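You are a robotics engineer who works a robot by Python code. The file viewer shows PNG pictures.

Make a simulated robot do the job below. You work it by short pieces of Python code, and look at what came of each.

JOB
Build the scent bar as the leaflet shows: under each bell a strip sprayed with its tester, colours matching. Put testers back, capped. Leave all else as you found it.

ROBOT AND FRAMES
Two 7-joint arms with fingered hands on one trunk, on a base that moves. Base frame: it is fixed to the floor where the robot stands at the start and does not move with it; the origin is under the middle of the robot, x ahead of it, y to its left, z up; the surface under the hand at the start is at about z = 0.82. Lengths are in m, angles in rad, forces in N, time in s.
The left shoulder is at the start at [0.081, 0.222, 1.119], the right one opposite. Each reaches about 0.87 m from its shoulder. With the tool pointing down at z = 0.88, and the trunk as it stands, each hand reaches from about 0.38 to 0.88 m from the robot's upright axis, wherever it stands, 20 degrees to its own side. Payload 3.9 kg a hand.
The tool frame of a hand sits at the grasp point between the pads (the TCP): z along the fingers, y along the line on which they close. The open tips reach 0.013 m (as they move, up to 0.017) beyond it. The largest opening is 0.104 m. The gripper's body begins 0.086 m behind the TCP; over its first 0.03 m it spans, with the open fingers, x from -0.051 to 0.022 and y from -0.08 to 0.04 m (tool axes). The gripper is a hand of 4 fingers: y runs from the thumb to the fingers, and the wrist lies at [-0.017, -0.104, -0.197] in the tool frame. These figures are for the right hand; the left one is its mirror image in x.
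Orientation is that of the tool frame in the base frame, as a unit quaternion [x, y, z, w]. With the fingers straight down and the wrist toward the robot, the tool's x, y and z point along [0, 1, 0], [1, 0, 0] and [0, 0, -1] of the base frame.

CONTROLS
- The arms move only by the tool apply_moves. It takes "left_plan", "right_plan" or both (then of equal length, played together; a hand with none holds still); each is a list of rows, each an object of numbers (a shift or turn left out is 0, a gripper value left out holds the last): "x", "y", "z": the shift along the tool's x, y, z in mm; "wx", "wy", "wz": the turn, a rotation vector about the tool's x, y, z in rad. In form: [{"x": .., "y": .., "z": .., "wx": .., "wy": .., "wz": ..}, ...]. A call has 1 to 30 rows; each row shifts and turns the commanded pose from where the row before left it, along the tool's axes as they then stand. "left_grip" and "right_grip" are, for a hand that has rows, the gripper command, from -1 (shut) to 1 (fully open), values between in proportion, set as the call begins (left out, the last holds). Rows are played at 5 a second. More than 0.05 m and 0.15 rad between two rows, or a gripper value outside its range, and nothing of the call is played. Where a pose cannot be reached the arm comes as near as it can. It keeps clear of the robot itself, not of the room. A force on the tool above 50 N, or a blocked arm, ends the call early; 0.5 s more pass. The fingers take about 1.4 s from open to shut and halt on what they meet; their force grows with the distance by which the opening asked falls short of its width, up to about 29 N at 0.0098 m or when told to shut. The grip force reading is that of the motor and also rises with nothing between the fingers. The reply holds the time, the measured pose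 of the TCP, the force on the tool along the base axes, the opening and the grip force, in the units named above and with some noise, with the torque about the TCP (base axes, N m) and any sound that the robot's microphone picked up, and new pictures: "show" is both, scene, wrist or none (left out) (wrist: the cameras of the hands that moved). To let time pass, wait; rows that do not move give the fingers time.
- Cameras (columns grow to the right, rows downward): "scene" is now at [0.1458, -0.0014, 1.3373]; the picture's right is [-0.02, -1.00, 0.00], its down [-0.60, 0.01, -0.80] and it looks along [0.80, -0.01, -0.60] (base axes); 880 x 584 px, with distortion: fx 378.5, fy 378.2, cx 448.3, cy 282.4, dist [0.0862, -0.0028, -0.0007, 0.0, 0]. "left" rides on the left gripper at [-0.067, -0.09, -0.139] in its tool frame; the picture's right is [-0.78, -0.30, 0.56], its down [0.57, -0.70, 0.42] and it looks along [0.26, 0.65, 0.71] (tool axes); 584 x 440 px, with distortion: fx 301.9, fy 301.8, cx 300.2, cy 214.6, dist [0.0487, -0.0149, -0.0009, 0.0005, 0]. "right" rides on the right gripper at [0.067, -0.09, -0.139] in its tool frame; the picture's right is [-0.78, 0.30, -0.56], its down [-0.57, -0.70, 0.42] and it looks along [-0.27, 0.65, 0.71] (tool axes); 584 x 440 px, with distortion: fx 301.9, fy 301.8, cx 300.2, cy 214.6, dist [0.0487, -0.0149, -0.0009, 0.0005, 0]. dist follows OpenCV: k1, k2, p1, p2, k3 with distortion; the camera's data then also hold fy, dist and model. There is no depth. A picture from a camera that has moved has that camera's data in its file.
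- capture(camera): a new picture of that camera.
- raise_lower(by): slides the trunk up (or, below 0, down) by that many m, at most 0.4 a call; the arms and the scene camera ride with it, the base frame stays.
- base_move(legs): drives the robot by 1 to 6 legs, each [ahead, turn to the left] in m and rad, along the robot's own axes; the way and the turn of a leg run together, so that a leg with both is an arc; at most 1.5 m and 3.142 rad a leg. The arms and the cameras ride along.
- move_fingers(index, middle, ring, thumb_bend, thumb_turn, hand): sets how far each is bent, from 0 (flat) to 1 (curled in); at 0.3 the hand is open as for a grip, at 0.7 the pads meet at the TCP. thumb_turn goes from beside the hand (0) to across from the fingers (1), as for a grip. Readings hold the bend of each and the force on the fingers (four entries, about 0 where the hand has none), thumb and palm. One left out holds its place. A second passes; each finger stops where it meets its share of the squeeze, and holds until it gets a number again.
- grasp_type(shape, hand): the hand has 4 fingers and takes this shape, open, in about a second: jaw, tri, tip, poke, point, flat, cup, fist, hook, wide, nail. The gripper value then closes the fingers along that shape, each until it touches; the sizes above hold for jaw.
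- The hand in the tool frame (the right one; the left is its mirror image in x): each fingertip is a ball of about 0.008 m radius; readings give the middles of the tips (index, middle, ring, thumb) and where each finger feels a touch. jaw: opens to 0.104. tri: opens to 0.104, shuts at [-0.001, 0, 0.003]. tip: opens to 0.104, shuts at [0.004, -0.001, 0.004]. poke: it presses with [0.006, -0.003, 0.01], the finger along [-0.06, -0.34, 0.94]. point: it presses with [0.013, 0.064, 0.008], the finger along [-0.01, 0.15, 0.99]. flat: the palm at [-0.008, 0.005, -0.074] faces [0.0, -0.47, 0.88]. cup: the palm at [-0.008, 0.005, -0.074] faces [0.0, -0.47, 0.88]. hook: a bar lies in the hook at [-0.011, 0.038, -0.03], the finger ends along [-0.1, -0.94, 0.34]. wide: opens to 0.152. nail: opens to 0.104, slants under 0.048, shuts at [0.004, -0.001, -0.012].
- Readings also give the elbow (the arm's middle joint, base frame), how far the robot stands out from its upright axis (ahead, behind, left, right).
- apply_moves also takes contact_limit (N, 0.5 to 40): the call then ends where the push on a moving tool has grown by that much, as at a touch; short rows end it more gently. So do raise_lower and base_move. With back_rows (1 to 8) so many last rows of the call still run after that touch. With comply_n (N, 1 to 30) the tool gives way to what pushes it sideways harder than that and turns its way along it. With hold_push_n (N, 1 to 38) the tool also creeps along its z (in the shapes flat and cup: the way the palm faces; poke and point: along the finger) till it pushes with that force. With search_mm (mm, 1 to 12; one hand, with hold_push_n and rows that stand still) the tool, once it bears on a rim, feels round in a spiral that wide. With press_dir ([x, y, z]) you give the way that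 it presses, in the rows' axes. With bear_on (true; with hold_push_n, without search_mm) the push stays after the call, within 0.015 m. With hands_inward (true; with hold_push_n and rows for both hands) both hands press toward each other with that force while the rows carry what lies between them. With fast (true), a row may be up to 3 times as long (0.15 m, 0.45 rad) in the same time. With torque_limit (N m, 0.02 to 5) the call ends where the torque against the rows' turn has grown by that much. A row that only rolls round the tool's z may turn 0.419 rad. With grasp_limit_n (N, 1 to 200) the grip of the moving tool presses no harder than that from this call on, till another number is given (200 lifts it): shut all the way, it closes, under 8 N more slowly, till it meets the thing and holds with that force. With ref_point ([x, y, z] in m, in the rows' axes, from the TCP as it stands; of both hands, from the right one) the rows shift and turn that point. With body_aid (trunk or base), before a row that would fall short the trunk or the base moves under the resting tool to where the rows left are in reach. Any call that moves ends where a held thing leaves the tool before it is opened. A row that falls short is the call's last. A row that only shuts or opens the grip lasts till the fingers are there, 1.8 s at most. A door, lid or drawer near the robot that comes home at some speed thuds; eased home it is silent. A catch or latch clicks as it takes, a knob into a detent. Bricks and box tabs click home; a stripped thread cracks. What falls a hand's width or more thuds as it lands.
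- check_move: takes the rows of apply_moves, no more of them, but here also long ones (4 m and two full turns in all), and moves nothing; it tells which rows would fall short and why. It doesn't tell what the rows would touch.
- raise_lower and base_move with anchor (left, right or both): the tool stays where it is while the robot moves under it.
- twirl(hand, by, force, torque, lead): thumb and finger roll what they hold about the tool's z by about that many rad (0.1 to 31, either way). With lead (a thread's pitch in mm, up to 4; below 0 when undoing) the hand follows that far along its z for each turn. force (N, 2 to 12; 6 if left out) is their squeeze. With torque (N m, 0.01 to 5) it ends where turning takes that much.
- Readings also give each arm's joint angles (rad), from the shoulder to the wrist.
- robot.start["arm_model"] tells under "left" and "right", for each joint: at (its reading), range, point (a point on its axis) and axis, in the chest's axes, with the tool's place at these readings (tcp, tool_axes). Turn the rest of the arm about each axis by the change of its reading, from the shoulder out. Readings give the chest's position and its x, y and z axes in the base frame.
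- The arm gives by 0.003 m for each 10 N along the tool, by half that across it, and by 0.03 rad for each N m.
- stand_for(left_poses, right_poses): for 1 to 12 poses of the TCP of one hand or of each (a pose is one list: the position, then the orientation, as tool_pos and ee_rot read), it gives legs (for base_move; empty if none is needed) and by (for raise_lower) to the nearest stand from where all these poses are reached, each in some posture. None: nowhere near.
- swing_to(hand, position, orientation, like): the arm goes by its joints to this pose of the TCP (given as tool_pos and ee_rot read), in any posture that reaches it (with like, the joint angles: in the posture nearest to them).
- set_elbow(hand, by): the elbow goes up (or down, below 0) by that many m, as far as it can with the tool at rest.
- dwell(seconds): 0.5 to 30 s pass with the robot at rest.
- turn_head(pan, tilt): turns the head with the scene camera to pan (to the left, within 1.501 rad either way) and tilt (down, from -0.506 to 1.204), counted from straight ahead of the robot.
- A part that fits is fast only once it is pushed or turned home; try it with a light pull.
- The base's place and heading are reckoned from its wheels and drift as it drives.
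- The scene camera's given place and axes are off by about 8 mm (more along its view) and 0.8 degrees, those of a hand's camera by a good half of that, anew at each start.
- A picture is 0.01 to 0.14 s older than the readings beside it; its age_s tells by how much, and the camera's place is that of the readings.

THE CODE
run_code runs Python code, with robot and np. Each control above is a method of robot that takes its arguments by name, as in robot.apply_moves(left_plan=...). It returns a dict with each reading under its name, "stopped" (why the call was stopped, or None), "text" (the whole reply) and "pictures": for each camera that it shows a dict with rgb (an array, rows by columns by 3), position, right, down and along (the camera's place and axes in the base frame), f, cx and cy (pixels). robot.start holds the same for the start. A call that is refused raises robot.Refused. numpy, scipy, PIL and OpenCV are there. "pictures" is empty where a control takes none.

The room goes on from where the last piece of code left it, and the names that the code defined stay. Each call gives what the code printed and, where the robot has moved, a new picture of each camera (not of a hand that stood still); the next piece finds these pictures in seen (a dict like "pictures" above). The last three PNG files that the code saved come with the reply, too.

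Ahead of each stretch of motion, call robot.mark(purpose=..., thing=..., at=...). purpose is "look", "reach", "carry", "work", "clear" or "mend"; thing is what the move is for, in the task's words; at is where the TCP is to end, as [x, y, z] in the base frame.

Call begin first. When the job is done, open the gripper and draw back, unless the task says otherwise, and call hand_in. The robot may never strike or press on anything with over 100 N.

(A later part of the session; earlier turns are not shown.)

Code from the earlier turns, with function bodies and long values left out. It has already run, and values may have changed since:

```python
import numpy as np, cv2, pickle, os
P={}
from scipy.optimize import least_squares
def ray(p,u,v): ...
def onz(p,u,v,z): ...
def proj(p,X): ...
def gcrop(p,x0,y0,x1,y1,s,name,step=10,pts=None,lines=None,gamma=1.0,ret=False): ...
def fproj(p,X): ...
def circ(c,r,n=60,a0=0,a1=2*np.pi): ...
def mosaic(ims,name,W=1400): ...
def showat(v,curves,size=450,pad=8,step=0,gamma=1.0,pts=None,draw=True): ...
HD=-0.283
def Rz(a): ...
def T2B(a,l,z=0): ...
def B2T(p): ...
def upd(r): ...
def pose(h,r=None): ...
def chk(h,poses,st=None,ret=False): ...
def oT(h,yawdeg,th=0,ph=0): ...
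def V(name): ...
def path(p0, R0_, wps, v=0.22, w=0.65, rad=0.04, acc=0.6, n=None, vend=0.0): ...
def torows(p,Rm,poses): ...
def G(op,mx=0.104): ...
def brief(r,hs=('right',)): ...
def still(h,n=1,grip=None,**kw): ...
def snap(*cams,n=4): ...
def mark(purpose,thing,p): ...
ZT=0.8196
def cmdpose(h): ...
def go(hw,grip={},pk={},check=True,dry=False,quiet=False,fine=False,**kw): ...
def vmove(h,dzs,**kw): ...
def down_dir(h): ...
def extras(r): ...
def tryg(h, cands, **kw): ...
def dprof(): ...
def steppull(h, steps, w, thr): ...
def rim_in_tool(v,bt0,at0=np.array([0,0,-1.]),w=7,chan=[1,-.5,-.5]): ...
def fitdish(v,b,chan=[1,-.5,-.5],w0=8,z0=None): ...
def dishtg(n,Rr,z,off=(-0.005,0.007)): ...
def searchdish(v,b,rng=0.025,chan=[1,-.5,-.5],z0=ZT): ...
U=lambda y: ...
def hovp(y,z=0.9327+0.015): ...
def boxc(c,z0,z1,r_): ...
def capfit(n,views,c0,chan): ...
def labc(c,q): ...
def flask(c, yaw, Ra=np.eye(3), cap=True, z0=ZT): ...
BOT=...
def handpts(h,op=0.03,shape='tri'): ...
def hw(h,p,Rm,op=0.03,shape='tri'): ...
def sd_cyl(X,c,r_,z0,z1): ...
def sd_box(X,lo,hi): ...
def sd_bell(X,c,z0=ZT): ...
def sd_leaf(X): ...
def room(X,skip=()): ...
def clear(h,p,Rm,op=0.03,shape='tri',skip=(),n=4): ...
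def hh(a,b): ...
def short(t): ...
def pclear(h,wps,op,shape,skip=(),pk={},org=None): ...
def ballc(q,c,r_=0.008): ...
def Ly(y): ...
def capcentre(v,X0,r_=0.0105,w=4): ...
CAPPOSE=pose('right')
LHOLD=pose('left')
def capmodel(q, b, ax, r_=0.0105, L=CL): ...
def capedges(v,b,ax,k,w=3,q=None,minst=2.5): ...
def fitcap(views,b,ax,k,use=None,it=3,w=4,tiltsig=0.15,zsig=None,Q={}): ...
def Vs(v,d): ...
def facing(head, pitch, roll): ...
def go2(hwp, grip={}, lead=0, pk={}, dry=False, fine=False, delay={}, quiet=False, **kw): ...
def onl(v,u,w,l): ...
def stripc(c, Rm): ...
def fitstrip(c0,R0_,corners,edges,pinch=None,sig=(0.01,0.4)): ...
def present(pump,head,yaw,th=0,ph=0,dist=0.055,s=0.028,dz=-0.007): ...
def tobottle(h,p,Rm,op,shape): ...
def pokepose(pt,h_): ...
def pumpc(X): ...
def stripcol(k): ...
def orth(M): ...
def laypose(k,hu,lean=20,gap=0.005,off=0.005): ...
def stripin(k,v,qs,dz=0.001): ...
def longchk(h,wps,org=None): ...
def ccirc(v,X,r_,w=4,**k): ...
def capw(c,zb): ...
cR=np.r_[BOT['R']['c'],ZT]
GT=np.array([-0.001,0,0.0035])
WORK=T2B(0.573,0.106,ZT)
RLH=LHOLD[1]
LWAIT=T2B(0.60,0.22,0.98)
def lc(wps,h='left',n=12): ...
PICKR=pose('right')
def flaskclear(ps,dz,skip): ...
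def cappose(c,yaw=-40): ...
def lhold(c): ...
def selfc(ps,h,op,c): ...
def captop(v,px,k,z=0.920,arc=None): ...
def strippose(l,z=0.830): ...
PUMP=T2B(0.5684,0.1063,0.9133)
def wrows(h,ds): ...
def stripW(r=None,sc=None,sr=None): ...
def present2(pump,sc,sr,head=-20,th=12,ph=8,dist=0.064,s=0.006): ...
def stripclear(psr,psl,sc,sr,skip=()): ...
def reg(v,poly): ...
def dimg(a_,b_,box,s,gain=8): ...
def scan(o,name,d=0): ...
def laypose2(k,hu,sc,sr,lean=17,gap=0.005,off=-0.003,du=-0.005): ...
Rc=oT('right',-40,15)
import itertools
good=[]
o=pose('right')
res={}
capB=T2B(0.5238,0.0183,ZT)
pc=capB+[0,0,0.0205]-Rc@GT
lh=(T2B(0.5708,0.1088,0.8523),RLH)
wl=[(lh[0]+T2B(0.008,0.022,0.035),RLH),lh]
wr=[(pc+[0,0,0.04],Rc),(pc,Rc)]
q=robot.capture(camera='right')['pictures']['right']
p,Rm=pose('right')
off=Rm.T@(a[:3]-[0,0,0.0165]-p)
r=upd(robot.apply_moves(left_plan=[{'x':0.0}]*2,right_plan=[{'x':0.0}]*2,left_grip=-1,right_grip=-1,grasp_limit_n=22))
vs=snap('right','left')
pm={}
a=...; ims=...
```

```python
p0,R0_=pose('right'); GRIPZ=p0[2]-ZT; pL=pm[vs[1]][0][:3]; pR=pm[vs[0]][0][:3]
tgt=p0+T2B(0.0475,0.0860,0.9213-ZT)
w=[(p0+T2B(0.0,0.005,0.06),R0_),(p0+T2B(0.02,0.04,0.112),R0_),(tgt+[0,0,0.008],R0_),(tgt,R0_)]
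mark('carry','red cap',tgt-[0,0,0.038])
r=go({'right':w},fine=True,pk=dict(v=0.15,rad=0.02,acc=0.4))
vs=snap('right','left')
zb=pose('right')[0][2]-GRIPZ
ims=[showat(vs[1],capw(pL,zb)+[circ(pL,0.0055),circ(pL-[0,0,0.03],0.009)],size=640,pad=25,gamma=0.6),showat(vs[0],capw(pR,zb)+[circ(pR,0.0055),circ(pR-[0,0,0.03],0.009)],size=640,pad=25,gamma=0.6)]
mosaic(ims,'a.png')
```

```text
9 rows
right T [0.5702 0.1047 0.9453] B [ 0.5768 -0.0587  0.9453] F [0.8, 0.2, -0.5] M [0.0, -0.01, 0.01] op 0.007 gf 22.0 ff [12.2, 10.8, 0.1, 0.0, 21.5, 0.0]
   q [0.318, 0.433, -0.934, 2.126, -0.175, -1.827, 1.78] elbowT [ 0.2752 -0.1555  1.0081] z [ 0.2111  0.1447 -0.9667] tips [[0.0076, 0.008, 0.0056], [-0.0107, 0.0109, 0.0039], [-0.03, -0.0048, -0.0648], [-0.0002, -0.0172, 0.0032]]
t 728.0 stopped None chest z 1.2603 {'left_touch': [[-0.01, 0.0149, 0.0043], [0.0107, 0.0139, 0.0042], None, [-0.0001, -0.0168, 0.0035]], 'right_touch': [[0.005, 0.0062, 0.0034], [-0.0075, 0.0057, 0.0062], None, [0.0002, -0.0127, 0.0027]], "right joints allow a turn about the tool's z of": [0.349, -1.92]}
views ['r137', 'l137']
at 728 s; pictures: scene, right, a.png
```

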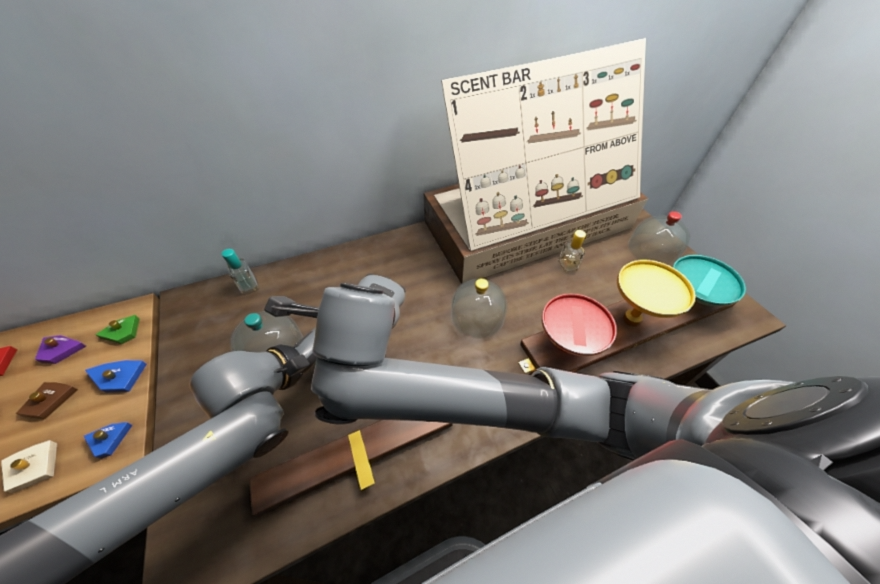

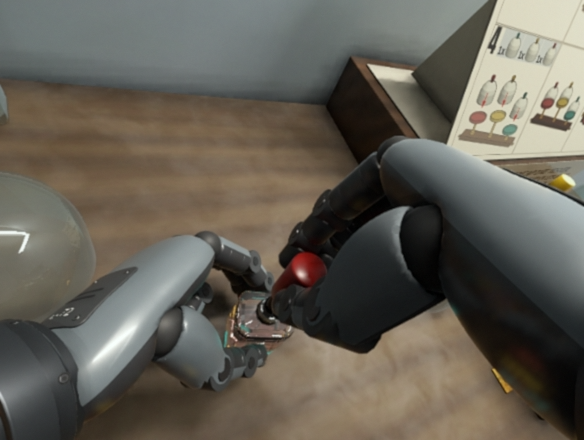

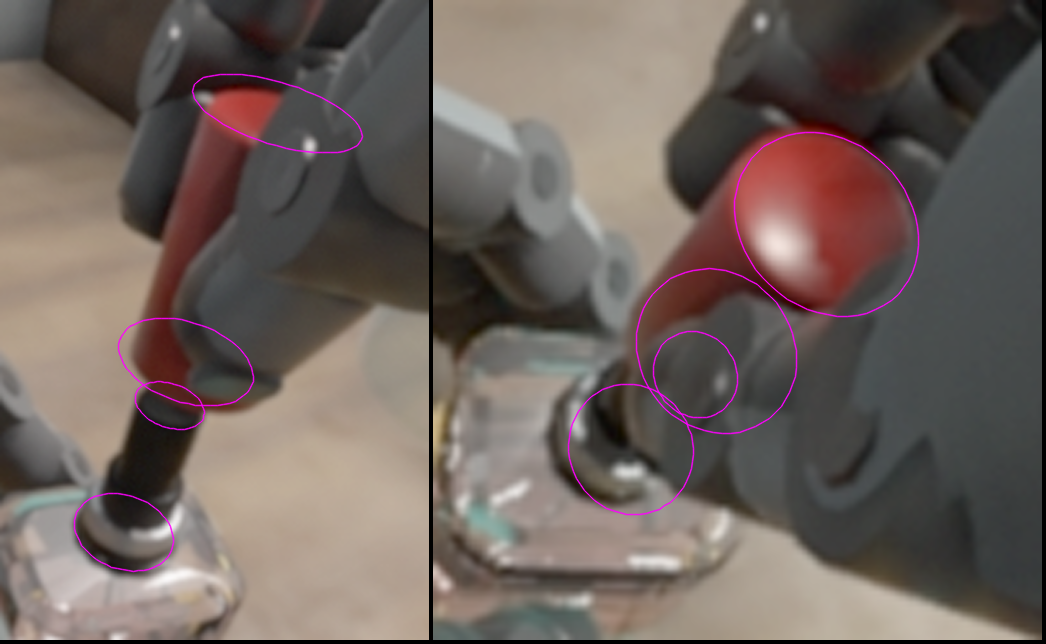

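```python
p0,R0_=pose('right'); zseat=0.883+GRIPZ
mark('work','red cap',np.r_[p0[:2],zseat])
d=[T2B(0.0014,0.0009,-0.003),T2B(0.0004,0.0003,-0.005)]+[np.array([0,0,-0.005])]*4+[np.array([0,0,-0.003])]*3+[np.array([0,0,-0.002])]
r=upd(robot.apply_moves(right_plan=wrows('right',d),contact_limit=6)); brief(r,['right']); extras(r)
zb=pose('right')[0][2]-GRIPZ; print('cap bottom z',zb); assert zb<0.894
r=upd(robot.apply_moves(right_plan=[{'x':0.0}]*4,hold_push_n=14,search_mm=3,press_dir=down_dir('right'))); brief(r,['right','left']); extras(r)
print('cap bottom z',pose('right')[0][2]-GRIPZ)
vs=snap('left')
mosaic([showat(vs[0],capw(pL,0.883)+[circ(pL-[0,0,0.03],0.009)],size=640,pad=25,gamma=0.6)],'a.png')
```

```text
right T [0.5723 0.106  0.9143] B [ 0.5791 -0.058   0.9143] F [-0.4, -0.6, 2.5] M [-0.01, 0.04, -0.02] op 0.0075 gf 22.3 ff [14.0, 11.8, 0.1, 0.0, 23.1, 0.0]
   q [0.284, 0.436, -0.956, 2.061, -0.202, -1.744, 1.808] elbowT [ 0.2651 -0.1555  1.002 ] z [ 0.2111  0.1447 -0.9667] tips [[0.0077, 0.0087, 0.0043], [-0.0107, 0.0109, 0.0039], [-0.03, -0.0048, -0.0648], [-0.0002, -0.0172, 0.0032]]
t 730.5 stopped stopped in row 10 (right hand): the force on the tool changed by as much as was asked; the commanded pose now lies on the row's line, as far along as the tool got chest z 1.2603 {'left_touch': [[-0.0092, 0.0156, 0.0041], [0.011, 0.0135, 0.0044], None, [-0.0001, -0.0168, 0.0032]], 'right_touch': [[0.0059, 0.0046, 0.0035], [-0.0084, 0.007, 0.0067], None, [0.0001, -0.013, 0.0021]], "right joints allow a turn about the tool's z of": [0.524, -5.411], 'stopped in row 10 (right hand)': "the force on the tool changed by as much as was asked; the commanded pose now lies on the row's line, as far along as the tool got"}
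["stopped in row 10 (right hand): the force on the tool changed by as much as was asked; the commanded pose now lies on the row's line, as far along as the tool got"]
cap bottom z 0.8912
right T [0.5725 0.1071 0.9078] B [ 0.5796 -0.057   0.9078] F [-0.8, 1.5, 3.8] M [-0.02, 0.02, 0.02] op 0.0082 gf 21.6 ff [13.8, 10.4, 0.0, 0.1, 23.0, 0.0]
   q [0.265, 0.431, -0.958, 2.047, -0.229, -1.716, 1.81] elbowT [ 0.263  -0.1544  1.005 ] z [ 0.2197  0.1431 -0.965 ] tips [[0.0072, 0.008, 0.0043], [-0.0118, 0.0098, 0.0038], [-0.03, -0.0048, -0.0648], [0.0007, -0.019, 0.0029]]
left T [0.5714 0.1088 0.8538] B [ 0.579  -0.0551  0.8538] F [1.3, -2.2, -0.3] M [-0.05, 0.06, 0.04] op 0.0235 gf 21.7 ff [12.2, 10.3, 0.0, 0.1, 21.0, 0.1]
   q [0.574, 0.785, -1.258, 1.815, 0.646, -0.281, 1.246] elbowT [0.3227 0.5554 1.0835] z [-0.43   -0.5948 -0.6792] tips [[-0.0096, 0.0189, 0.0038], [0.0104, 0.0188, 0.0026], [0.0296, -0.0042, -0.0637], [-0.0001, -0.023, 0.0032]]
t 738.8 stopped stopped in row 4 (right hand): it sank and bears again, or is held from two sides; the commanded pose is now the measured one chest z 1.2602 {'left_mean force': [0.42, -0.37, 0.02], 'left_touch': [[-0.0092, 0.0153, 0.0048], [0.011, 0.0141, 0.0036], None, [-0.0009, -0.0163, 0.0035]], 'right_mean force': [-0.38, 0.24, 6.26], 'right_touch': [[0.006, 0.0052, 0.0031], [-0.0083, 0.0061, 0.0058], None, [-0.0006, -0.0132, 0.003]], "right joints allow a turn about the tool's z of": [0.524, -5.411], 'the right tool went since the first touch': [0.0003, 0.001, -0.0069], 'heard': 'snap', 'stopped in row 4 (right hand)': 'it sank and bears again, or is held from two sides; the commanded pose is now the measured one'}
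['the right tool went since the first touch: [0.0003, 0.001, -0.0069]', 'heard: snap', 'stopped in row 4 (right hand): it sank and bears again, or is held from two sides; the commanded pose is now the measured one']
cap bottom z 0.8847
views ['l138']
at 739 s; pictures: scene, right, a.png
```

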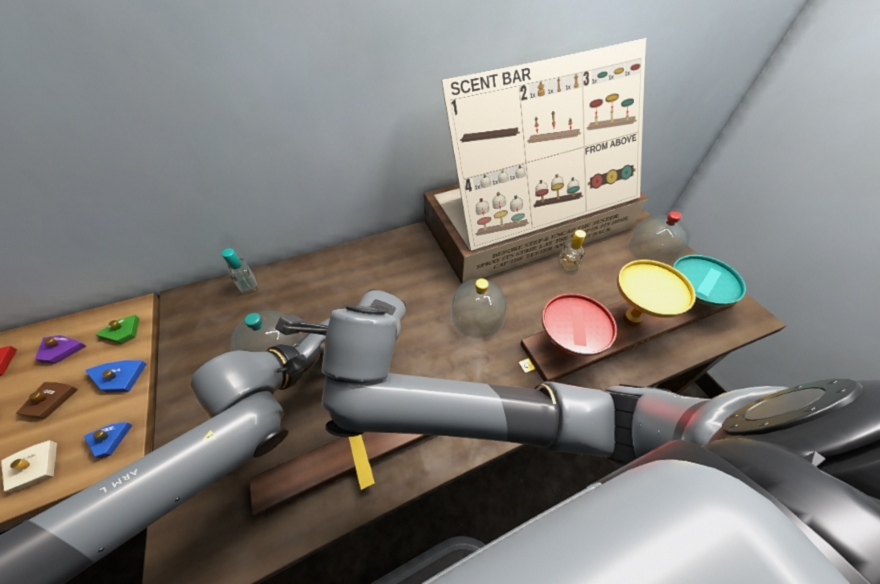

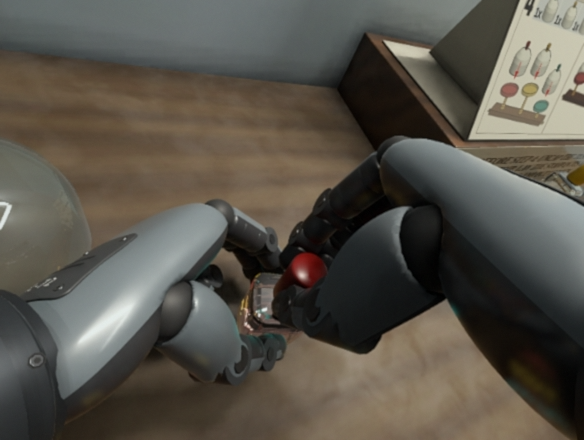

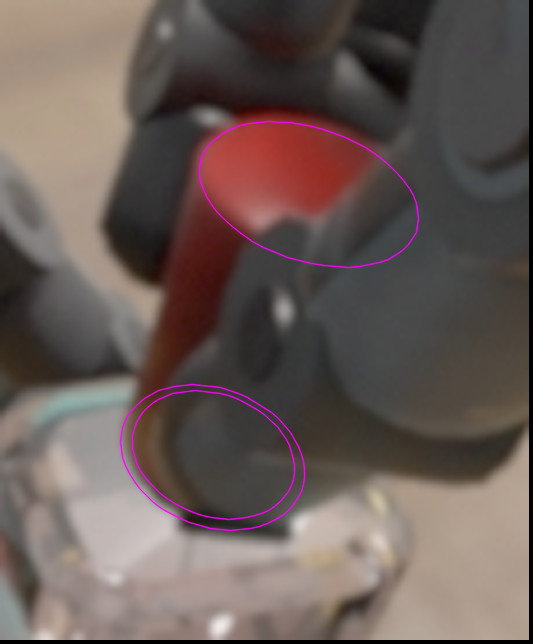

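```python
p0,R0_=pose('right'); pl,Rl=pose('left')
cW=T2B(0.5712,0.1068,ZT); Rw=oT('right',70,0,0); pw=np.r_[(cW-Rw@np.array([-0.0015,-0.001,0]))[:2],0.8675]
wr=[(p0+[0,0,0.022],R0_),(cappose(cW,15)[0]+[0,0,0.015],oT('right',15,8)),(pw+[0,0,0.04],Rw)]
wl=[(pl+T2B(0.007,0.022,0.018),RLH),(pl+T2B(0.012,0.06,0.055),RLH),(LWAIT,RLH)]
ps=go2({'left':wl,'right':wr},dry=True,lead=2,fine=True,pk=dict(v=0.2,rad=0.02))
ps['left']=[pose('left')]*2+path(pl,Rl,wl,v=0.15,rad=0.02,acc=0.4); ps['left']+=[ps['left'][-1]]*(len(ps['right'])-len(ps['left']))
print([hh(('right',*a,0.062,'tri'),('left',*b,0.06,'tri'))[0] for a,b in zip(ps['right'],ps['left'])])
print(selfc(ps['right'],'right',0.062,cW),selfc(ps['left'],'left',0.06,cW)); print(pclear('left',wl,0.06,'tri',skip=('botR',)))
```

```text
DRY 20 every row is in reach
[9, 9, 18, 23, 24, 32, 42, 53, 60, 63, 62, 58, 55, 54, 54, 55, 57, 56, 56, 56]
[19, 19, 19, 20, 20, 20, 20, 20, 20, 20, 20, 20, 20, 20, 20, 20, 19, 19, 19, 19] [7, 7, 7, 9, 21, 42, 58, 79, 96, 107, 111, 111, 111, 111, 111, 111, 111, 111, 111, 111]
[('table', 16), ('bellT', 24), ('rack', 76), ('bellY', 145)]
at 739 s; pictures: scene
```

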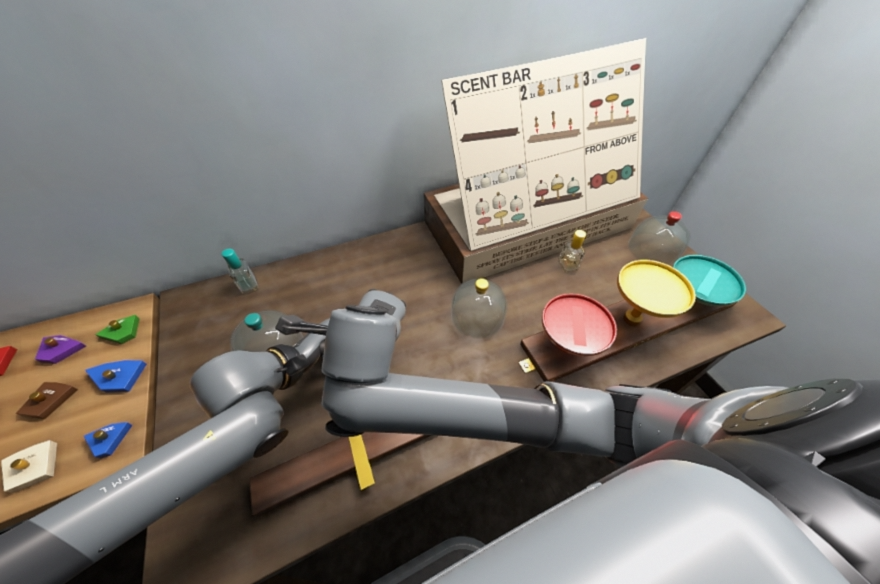

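```python
def play(ps,grip={},fine=True,**kw):
    rows={h:torows(*(pose(h) if fine else cmdpose(h)),ps[h]) for h in ps}
    t=robot.check_move(**{h+'_plan':rows[h] for h in rows})['text']
    if not t.startswith('every'): print('CHECK',t); raise RuntimeError('out of reach')
    r=upd(robot.apply_moves(**{h+'_plan':rows[h] for h in rows},**{h+'_grip':g for h,g in grip.items()},**kw)); brief(r,list(ps)); extras(r); return r
mark('reach','red tester',pw)
r=play(ps,grip={'left':G(0.06),'right':G(0.062)})
vs=snap('right','left','scene')
a=captop(vs[0],proj(V(vs[0]),np.r_[cW[:2],0.92])[0],'R'); print(B2T(a[:3]),a[3])
mosaic([showat(v,flask(a[:2],HD+np.radians(-20)),size=450,pad=12,gamma=0.7) for v in vs],'a.png')
```

```text
left T [0.6008 0.22   0.9775] B [0.6383 0.0435 0.9775] F [-0.5, -0.5, 0.3] M [0.03, -0.01, -0.04] op 0.0611 gf 0.0 ff [0.0, 0.0, 0.1, 0.0, 0.0, 0.1]
   q [1.321, 1.295, -1.836, 2.101, 1.236, 0.03, 1.155] elbowT [0.349  0.615  1.2962] z [-0.4345 -0.588  -0.6822] tips [[-0.0099, 0.0383, 0.0042], [0.0111, 0.0381, 0.0036], [0.0301, -0.0068, -0.0537], [0.0, -0.0383, 0.0024]]
right T [0.5708 0.1071 0.9045] B [ 0.578  -0.0565  0.9045] F [-0.4, 0.2, -0.3] M [-0.01, -0.01, 0.02] op 0.0629 gf 0.1 ff [0.0, 0.1, 0.0, 0.0, 0.0, 0.0]
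   q [0.661, 1.004, -1.035, 2.098, 1.114, -0.848, -0.089] elbowT [ 0.3329 -0.2696  1.1451] z [ 0.0006  0.0019 -1.    ] tips [[0.0097, 0.0397, 0.0036], [-0.0111, 0.0391, 0.0035], [-0.0297, -0.0066, -0.0533], [0.0004, -0.0397, 0.0027]]
t 744.5 stopped None chest z 1.2624 {"left joints allow a turn about the tool's z of": [0.0, 0.0], "right joints allow a turn about the tool's z of": [2.269, -3.316]}
[]
views ['r139', 'l139', 's139']
[0.5641 0.1101 0.92  ] 0.018844008347569004
at 745 s; pictures: scene, right, left, a.png
```

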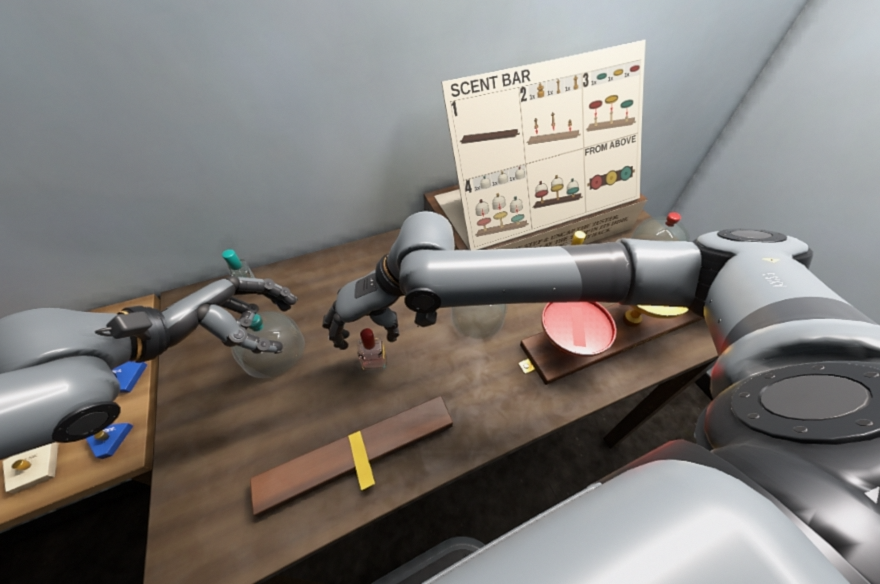

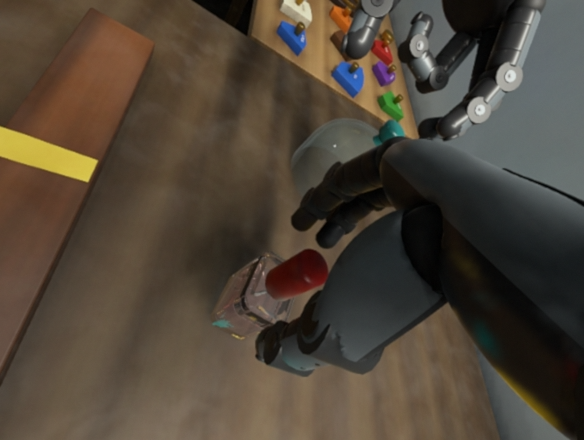

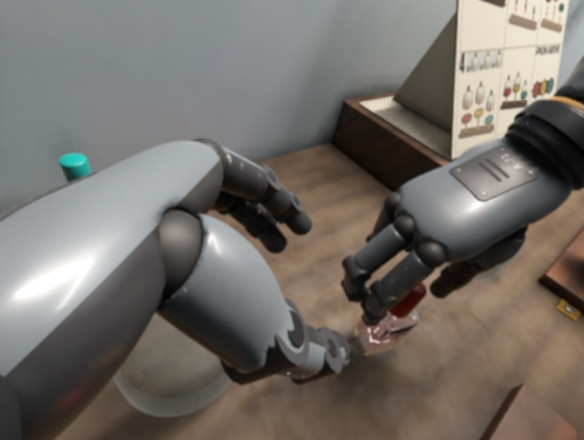

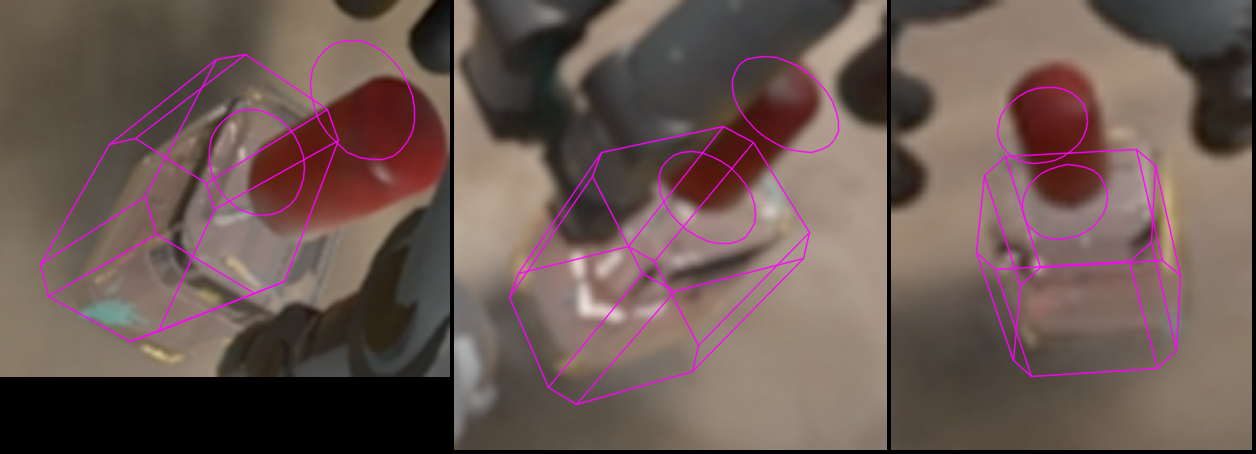

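```python
bb,ax,pts=fitcap(['r139','s139'],np.r_[cW[:2],0.883],[0,0,1],'R',tiltsig=0.01,zsig=0.002); print(B2T(bb),ax)
b1,ax1,pts1=fitcap(['r139'],np.r_[cW[:2],0.883],[0,0,1],'R',tiltsig=0.005,zsig=0.0003); print(B2T(b1),ax1)
p,Rm=pose('right'); print('in tool',Rm.T@(b1-p))
mosaic([showat(v,flask(b1[:2],HD+np.radians(-20)),size=450,pad=12,gamma=0.7) for v in vs],'a.png')
```

```text
[0.5723 0.1063 0.8843] [-0.0768 -0.0389  0.9963]
[0.5729 0.1067 0.883 ] [-0.0546 -0.032   0.998 ]
in tool [-0.0022  0.0002  0.0215]
at 745 s; pictures: a.png
```

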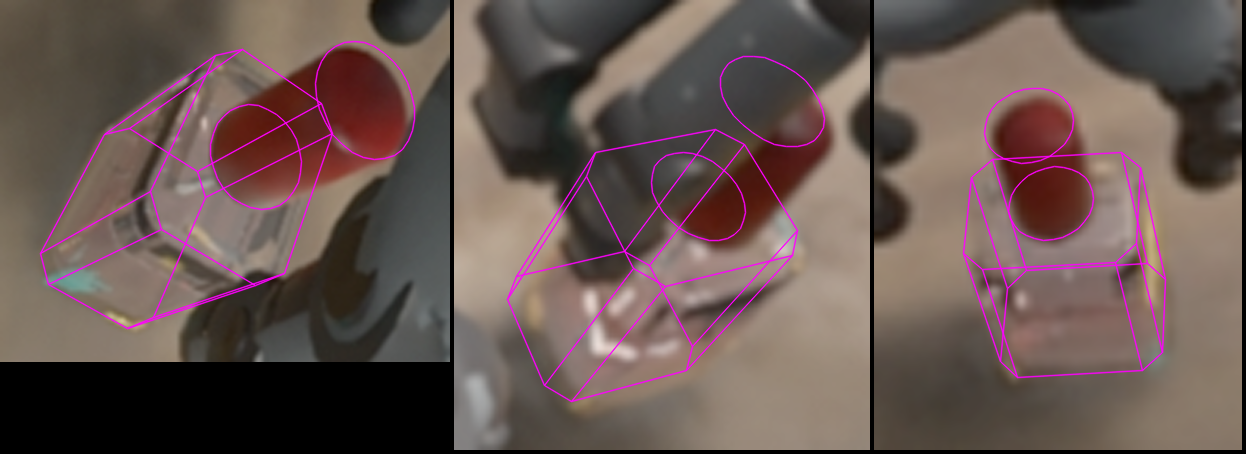

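```python
p,Rm=pose('right'); tg=np.r_[p[:2]+(Rm@np.array([-0.0005,0,0]))[:2],0.8675]
r=go({'right':[(tg,Rm)]},fine=True,pk=dict(v=0.08,acc=0.25))
r=still('right',2,grip=-1,grasp_limit_n=22); extras(r)
vs=snap('right'); mosaic([showat(vs[0],flask(b1[:2],HD+np.radians(-20)),size=500,pad=12,gamma=0.7)],'a.png')
p0,R0_=pose('right'); Rb=Rz(np.radians(-129.4))@R0_; pb=np.r_[PICKR[0][:2],p0[2]]
wr=[(p0+[0,0,0.075],R0_),(T2B(0.54,-0.03,1.0),oT('right',25)),(T2B(0.55,-0.20,1.005),oT('right',-40)),(pb+[0,0,0.085],Rb),(pb+[0,0,0.005],Rb)]
ps=go2({'right':wr},dry=True,pk=dict(v=0.2,rad=0.03)); print(pclear('right',wr,0.035,'tri',skip=('botR',)),flaskclear(ps['right'],p0[2]-ZT,('botR',)),min(hh(('right',*a,0.04,'tri'),('left',*pose('left'),0.06,'tri')) for a in ps['right']))
```

```text
5 rows
right T [0.5705 0.1088 0.8679] B [ 0.5782 -0.0548  0.8679] F [-0.3, -0.3, -0.6] M [0.03, 0.04, 0.01] op 0.0629 gf 0.0 ff [0.0, 0.0, 0.0, 0.0, 0.0, 0.0]
   q [0.625, 0.956, -1.073, 2.025, 1.065, -0.798, -0.122] elbowT [ 0.3315 -0.2661  1.1315] z [ 0.0006  0.0019 -1.    ] tips [[0.0097, 0.0397, 0.0036], [-0.0111, 0.0391, 0.0035], [-0.0297, -0.0066, -0.0533], [0.0004, -0.0397, 0.0027]]
t 745.8 stopped None chest z 1.2622 {"right joints allow a turn about the tool's z of": [2.269, -3.142]}
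right T [0.5703 0.1088 0.8676] B [ 0.578  -0.0548  0.8676] F [-0.6, -0.7, 0.6] M [0.01, -0.03, 0.03] op 0.0343 gf 22.1 ff [10.7, 10.5, 0.0, 0.0, 21.2, 0.0]
   q [0.623, 0.956, -1.075, 2.025, 1.063, -0.796, -0.122] elbowT [ 0.3315 -0.2661  1.1315] z [ 0.0006  0.0019 -1.    ] tips [[0.009, 0.0248, 0.004], [-0.0113, 0.0245, 0.0045], [-0.0304, -0.0064, -0.0603], [0.0001, -0.0293, 0.0031]]
t 747.8 stopped None chest z 1.2622 {'left_mean force': [-0.01, 0.0, -0.07], 'right_mean force': [-0.27, -0.09, 0.18], 'right_touch': [[0.009, 0.0191, 0.0035], [-0.01, 0.0202, 0.0032], None, [-0.0001, -0.0224, 0.0021]], "right joints allow a turn about the tool's z of": [2.269, -3.142]}
[]
views ['r140']
DRY 23 every row is in reach
[('dishR', 16), ('table', 42), ('board', 47), ('bellY', 48)] [('table', 5), ('dishR', 21), ('bellY', 31), ('board', 34)] (56, 14, 9)
at 748 s; pictures: scene, right, a.png
```

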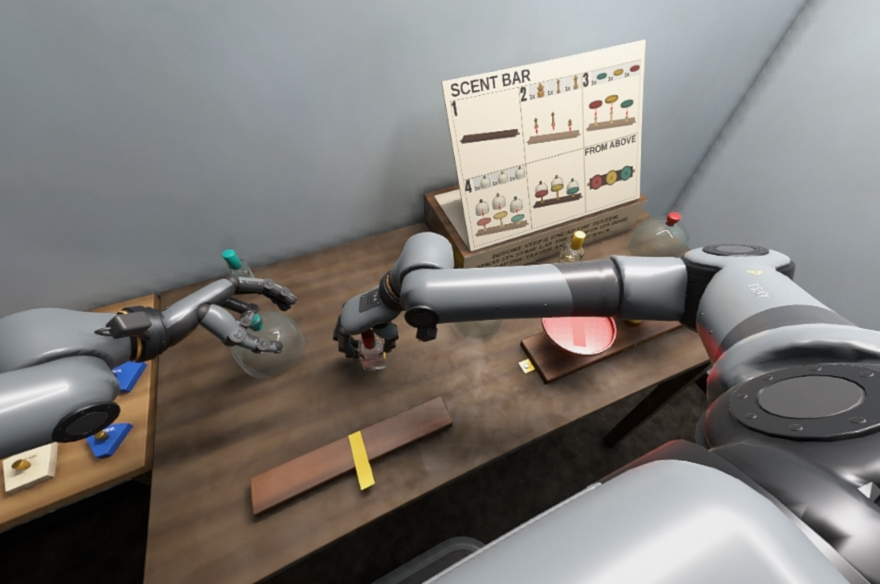

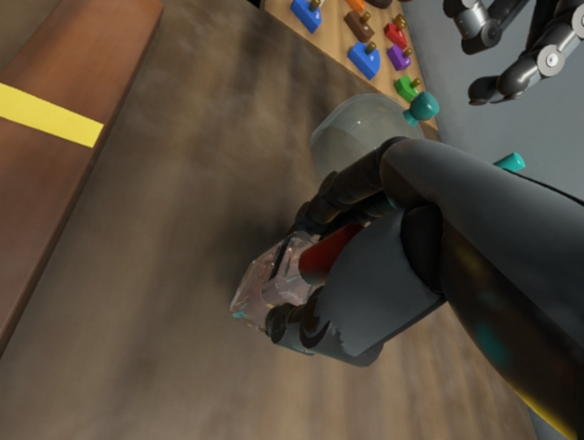

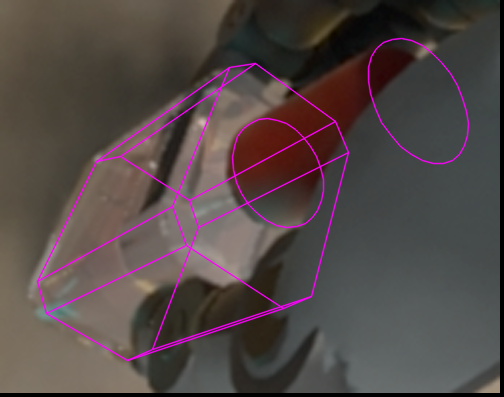

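```python
mark('carry','red tester',pb)
r=go2({'right':wr},pk=dict(v=0.2,rad=0.03)); extras(r)
r=vmove('right',[-2,-2,-1.5,-1.5,-1.5],contact_limit=2.5); extras(r)
vs=snap('right','scene'); BOT['R']['c']=cR[:2].copy()
cY=np.r_[BOT['Y']['c'],ZT]; print(B2T(cY))
a=captop(vs[0],proj(V(vs[0]),cY+[0,0,0.1004])[0],'Y'); print('yellow cap',B2T(a[:3]),a[3])
mosaic([showat(vs[0],flask(cR[:2],HD+np.radians(-149.4)),size=500,pad=12,gamma=0.7),showat(vs[0],flask(cY[:2],HD+np.radians(-98.5)),size=500,pad=12,gamma=0.7)],'a.png')
```

```text
23 rows
right T [ 0.5611 -0.2419  0.8726] B [ 0.4712 -0.3889  0.8726] F [0.5, -0.4, -0.2] M [0.01, 0.01, 0.02] op 0.0335 gf 22.1 ff [10.4, 10.3, 0.1, 0.0, 20.7, 0.0]
   q [-0.119, 0.754, -0.283, 2.012, 0.03, -1.56, 1.494] elbowT [ 0.1585 -0.2534  1.0424] z [ 0.  0. -1.] tips [[0.009, 0.0248, 0.004], [-0.0105, 0.0243, 0.0045], [-0.0297, -0.0048, -0.0636], [0.0001, -0.0293, 0.0031]]
t 752.8 stopped None chest z 1.26 {'right_touch': [[0.0097, 0.0192, 0.0041], [-0.009, 0.0199, 0.0047], None, [0.0001, -0.022, 0.0035]], "right joints allow a turn about the tool's z of": [0.698, -1.396]}
[]
right T [ 0.5593 -0.2414  0.869 ] B [ 0.4696 -0.388   0.869 ] F [0.1, -0.6, 0.6] M [-0.02, -0.01, 0.0] op 0.0335 gf 21.7 ff [10.6, 10.5, 0.0, 0.1, 21.1, 0.1]
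   q [-0.122, 0.75, -0.288, 2.005, 0.021, -1.552, 1.497] elbowT [ 0.1575 -0.2548  1.0411] z [ 0.  0. -1.] tips [[0.009, 0.0248, 0.004], [-0.0105, 0.0243, 0.0045], [-0.0297, -0.0048, -0.0636], [0.0001, -0.0293, 0.0031]]
t 754.4 stopped stopped in row 5 (right hand): the force on the tool changed by as much as was asked; the commanded pose now lies on the row's line, as far along as the tool got chest z 1.26 {'right_touch': [[0.0089, 0.0187, 0.0041], [-0.009, 0.0195, 0.0039], None, [-0.0001, -0.0214, 0.0039]], "right joints allow a turn about the tool's z of": [0.698, -1.571], 'stopped in row 5 (right hand)': "the force on the tool changed by as much as was asked; the commanded pose now lies on the row's line, as far along as the tool got"}
["stopped in row 5 (right hand): the force on the tool changed by as much as was asked; the commanded pose now lies on the row's line, as far along as the tool got"]
views ['r141', 's141']
[ 0.6267 -0.3643  0.8196]
yellow cap [ 0.6206 -0.3616  0.92  ] 0.011141030751344367
at 754 s; pictures: scene, right, a.png
```

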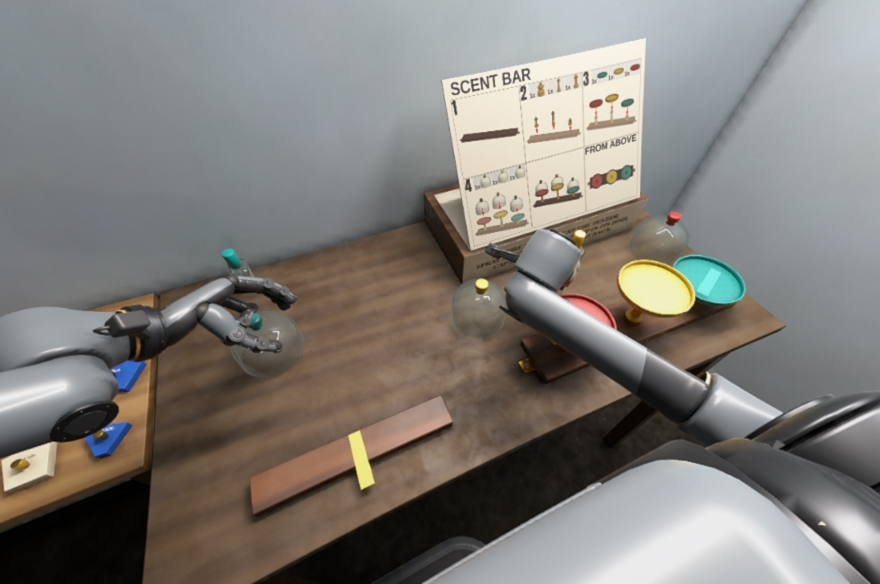

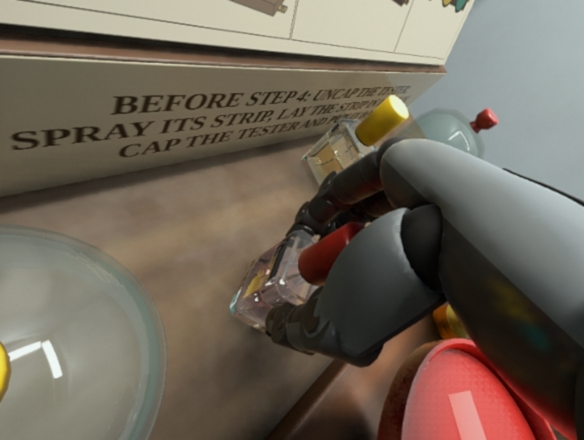

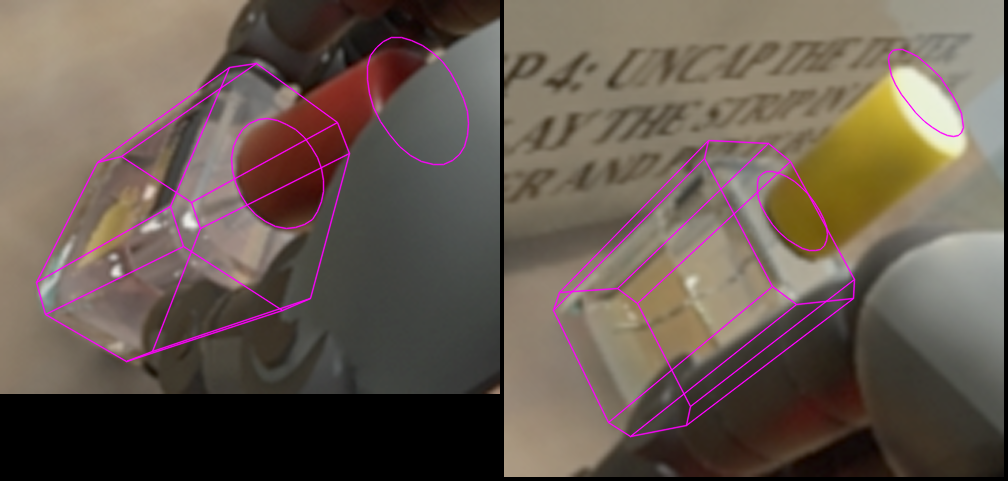

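```python
cY=T2B(0.624,-0.363,ZT); BOT['Y']['c']=cY[:2].copy()
for th in (0,-5,-10,-15,-20):
    Ry=oT('right',81.5,th,0); py=cY+[0,0,0.0445]-Ry@GT
    X_,r_=hw('right',py,Ry,0.024,'tri'); dc=(sd_cyl(X_,B2T(cY),0.0105,0.88,0.92)-r_).min()
    s=''
    for lab in (-80,-65,-50):
        Rw=oT('right',lab+180,th,0); pw=WORK+[0,0,0.0445]-Rw@GT
        s+=f' | {lab}: '+short(chk('right',[(pose('right')[0]+[0,0,0.1],pose('right')[1]),(T2B(0.58,-0.3,1.0),oT('right',10)),(py+T2B(-0.02,0,0.1),Ry),(py,Ry),(py+T2B(-0.02,0,0.13),Ry),(pw+[0,0,0.1],Rw),(pw,Rw)]))[:40]
    print(th,clear('right',py,Ry,0.054,'tri',skip=('botY',),n=4),'cap',round(dc*1000),s)
for lab in (-80,-65,-50):
    Rl=oT('left',lab+90,47); pl=np.r_[WORK[:2],0.8523]
    print(lab,'left',clear('left',pl,Rl,0.068,'tri'),short(chk('left',[(pl+[0,0,0.08],Rl),(pl,Rl)])),[(y,hh(('right',*cappose(WORK,y),0.046,'tri'),('left',pl,Rl,0.036,'tri'))[0]) for y in (-40,-20,0,20)])
```

```text
0 [('box', -6), ('leaf', 2), ('table', 37), ('dishY', 59)] cap 5  | -80: ok | -65: ok | -50: ok
-5 [('box', -2), ('leaf', 6), ('table', 36), ('dishY', 48)] cap 5  | -80: ok | -65: ok | -50: ok
-10 [('box', 3), ('leaf', 10), ('table', 35), ('dishY', 36)] cap 5  | -80: ok | -65: ok | -50: ok
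-15 [('box', 7), ('leaf', 13), ('dishY', 24), ('table', 35)] cap 6  | -80: ok | -65: ok | -50: ok
-20 [('dishY', 11), ('box', 12), ('leaf', 17), ('table', 34)] cap 5  | -80: ok | -65: ok | -50: ok
-80 left [('table', 15), ('bellT', 57), ('rack', 57), ('bellY', 159)] ok [(-40, -16), (-20, 8), (0, 7), (20, 0)]
-65 left [('table', 15), ('rack', 54), ('bellT', 67), ('bellY', 148)] ok [(-40, -24), (-20, -11), (0, 9), (20, 6)]
-50 left [('table', 15), ('rack', 49), ('bellT', 72), ('bellY', 138)] ok [(-40, -15), (-20, -23), (0, -5), (20, 11)]
at 754 s; pictures: scene
```

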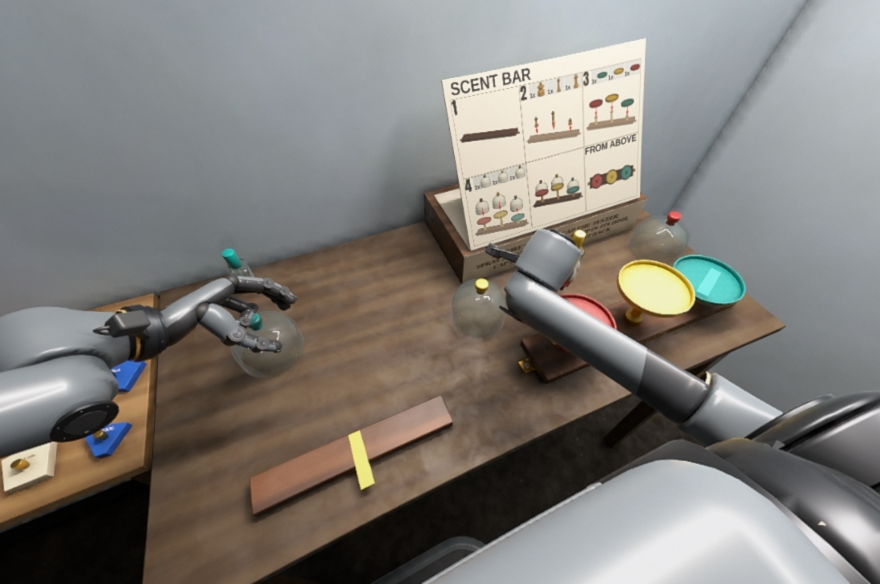

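```python
def lineT(a,z,l0=-0.58,l1=-0.12): return np.array([T2B(a,l,z) for l in np.linspace(l0,l1,30)])
ims=[]
for v in ('r109','r141'):
    q=V(v); L=[fproj(q,lineT(0.675,z,-0.55,-0.2)) for z in (ZT,0.90)]
    ims.append(gcrop(q,0,0,470,300,2.6,None,50,ret=True,lines=L,gamma=0.7))
mosaic(ims,'a.png')
```

```text
at 754 s; pictures: a.png
```

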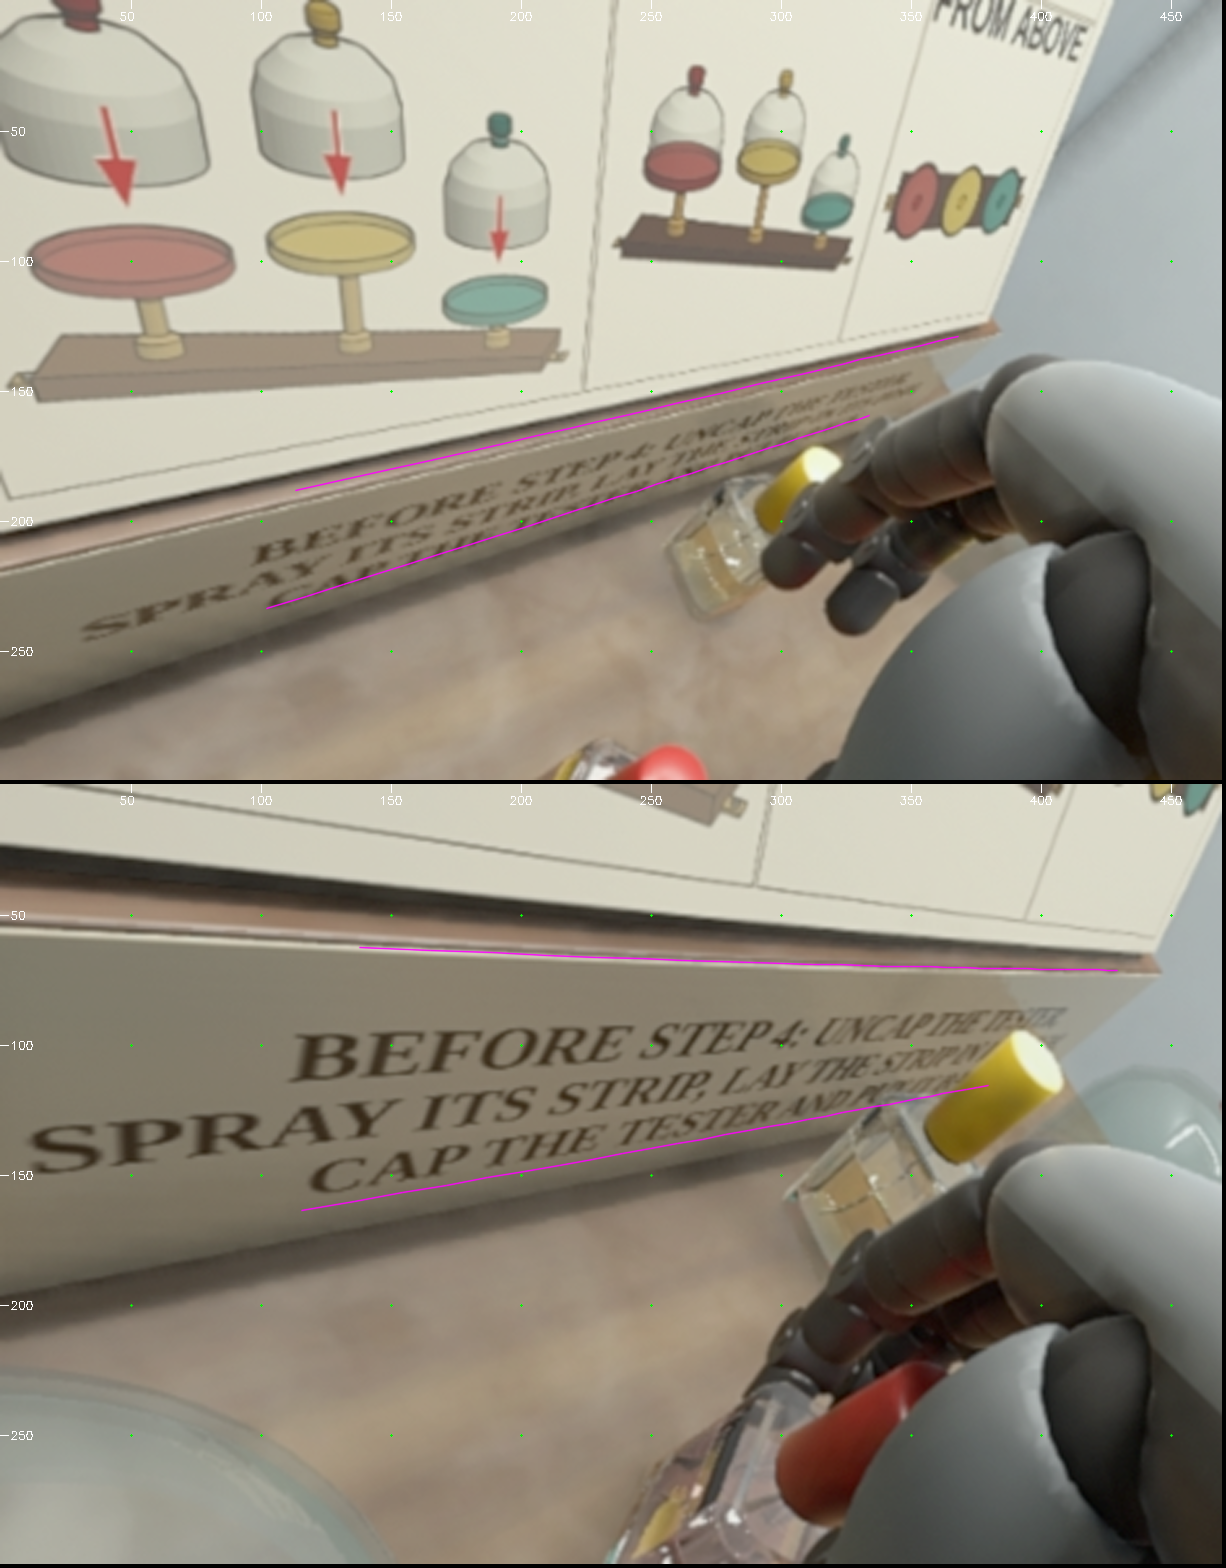

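```python
def fitline(obs,a0,z0,fixz=False):
    def f(x):
        r=[]
        for v,q in obs:
            o,d=ray(V(v),*q); o=B2T(o); d=B2T(d); n_=np.array([d[2],0,-d[0]]); n_/=np.linalg.norm(n_); r.append((np.array([x[0],0,x[1]])-o)@n_*1000)
        return np.r_[r,(x[1]-z0)*(1e5 if fixz else 0)]
    s=least_squares(f,[a0,z0],x_scale=0.01); return s.x,s.fun.round(1)
print('top',fitline([('r109',(0,219.5)),('r109',(113,193)),('r109',(250,159.5)),('r141',(0,56.5)),('r141',(137,63)),('r141',(300,69))],0.67,0.9))
print('bottom',fitline([('r109',(0,276)),('r109',(104,241)),('r141',(0,196.5)),('r141',(116,172)),('r141',(250,144))],0.67,ZT,True))
print('leaf edge',fitline([('r109',(0,205)),('r109',(113,182)),('r109',(250,151.5)),('r141',(0,23)),('r141',(137,37.5)),('r141',(300,53))],0.67,0.91))
bb,ax,pts=fitcap(['r109','r141'],cY+[0,0,0.0634],[0,0,1],'Y',use={'r109':[0,1],'r141':[0,1,2,3]},tiltsig=0.002,zsig=0.001); print(B2T(bb),ax)
mosaic([showat(v,flask(bb[:2],HD+np.radians(-98.5)),size=500,pad=12,gamma=0.7) for v in ('r109','r141')],'a.png')
```

```text
top (array([0.6695, 0.9052]), array([-0.2, -0.2,  0.4,  0.1, -0. , -0.1,  0. ]))
bottom (array([0.6688, 0.8196]), array([-0.8, -0.6, -0.7,  0.4,  1.8,  0. ]))
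leaf edge (array([0.6727, 0.9144]), array([ 0. , -0.4,  0.4,  0.2, -0. , -0.2,  0. ]))
[ 0.624  -0.3653  0.8828] [ 0.0008 -0.0002  1.    ]
at 754 s; pictures: a.png
```

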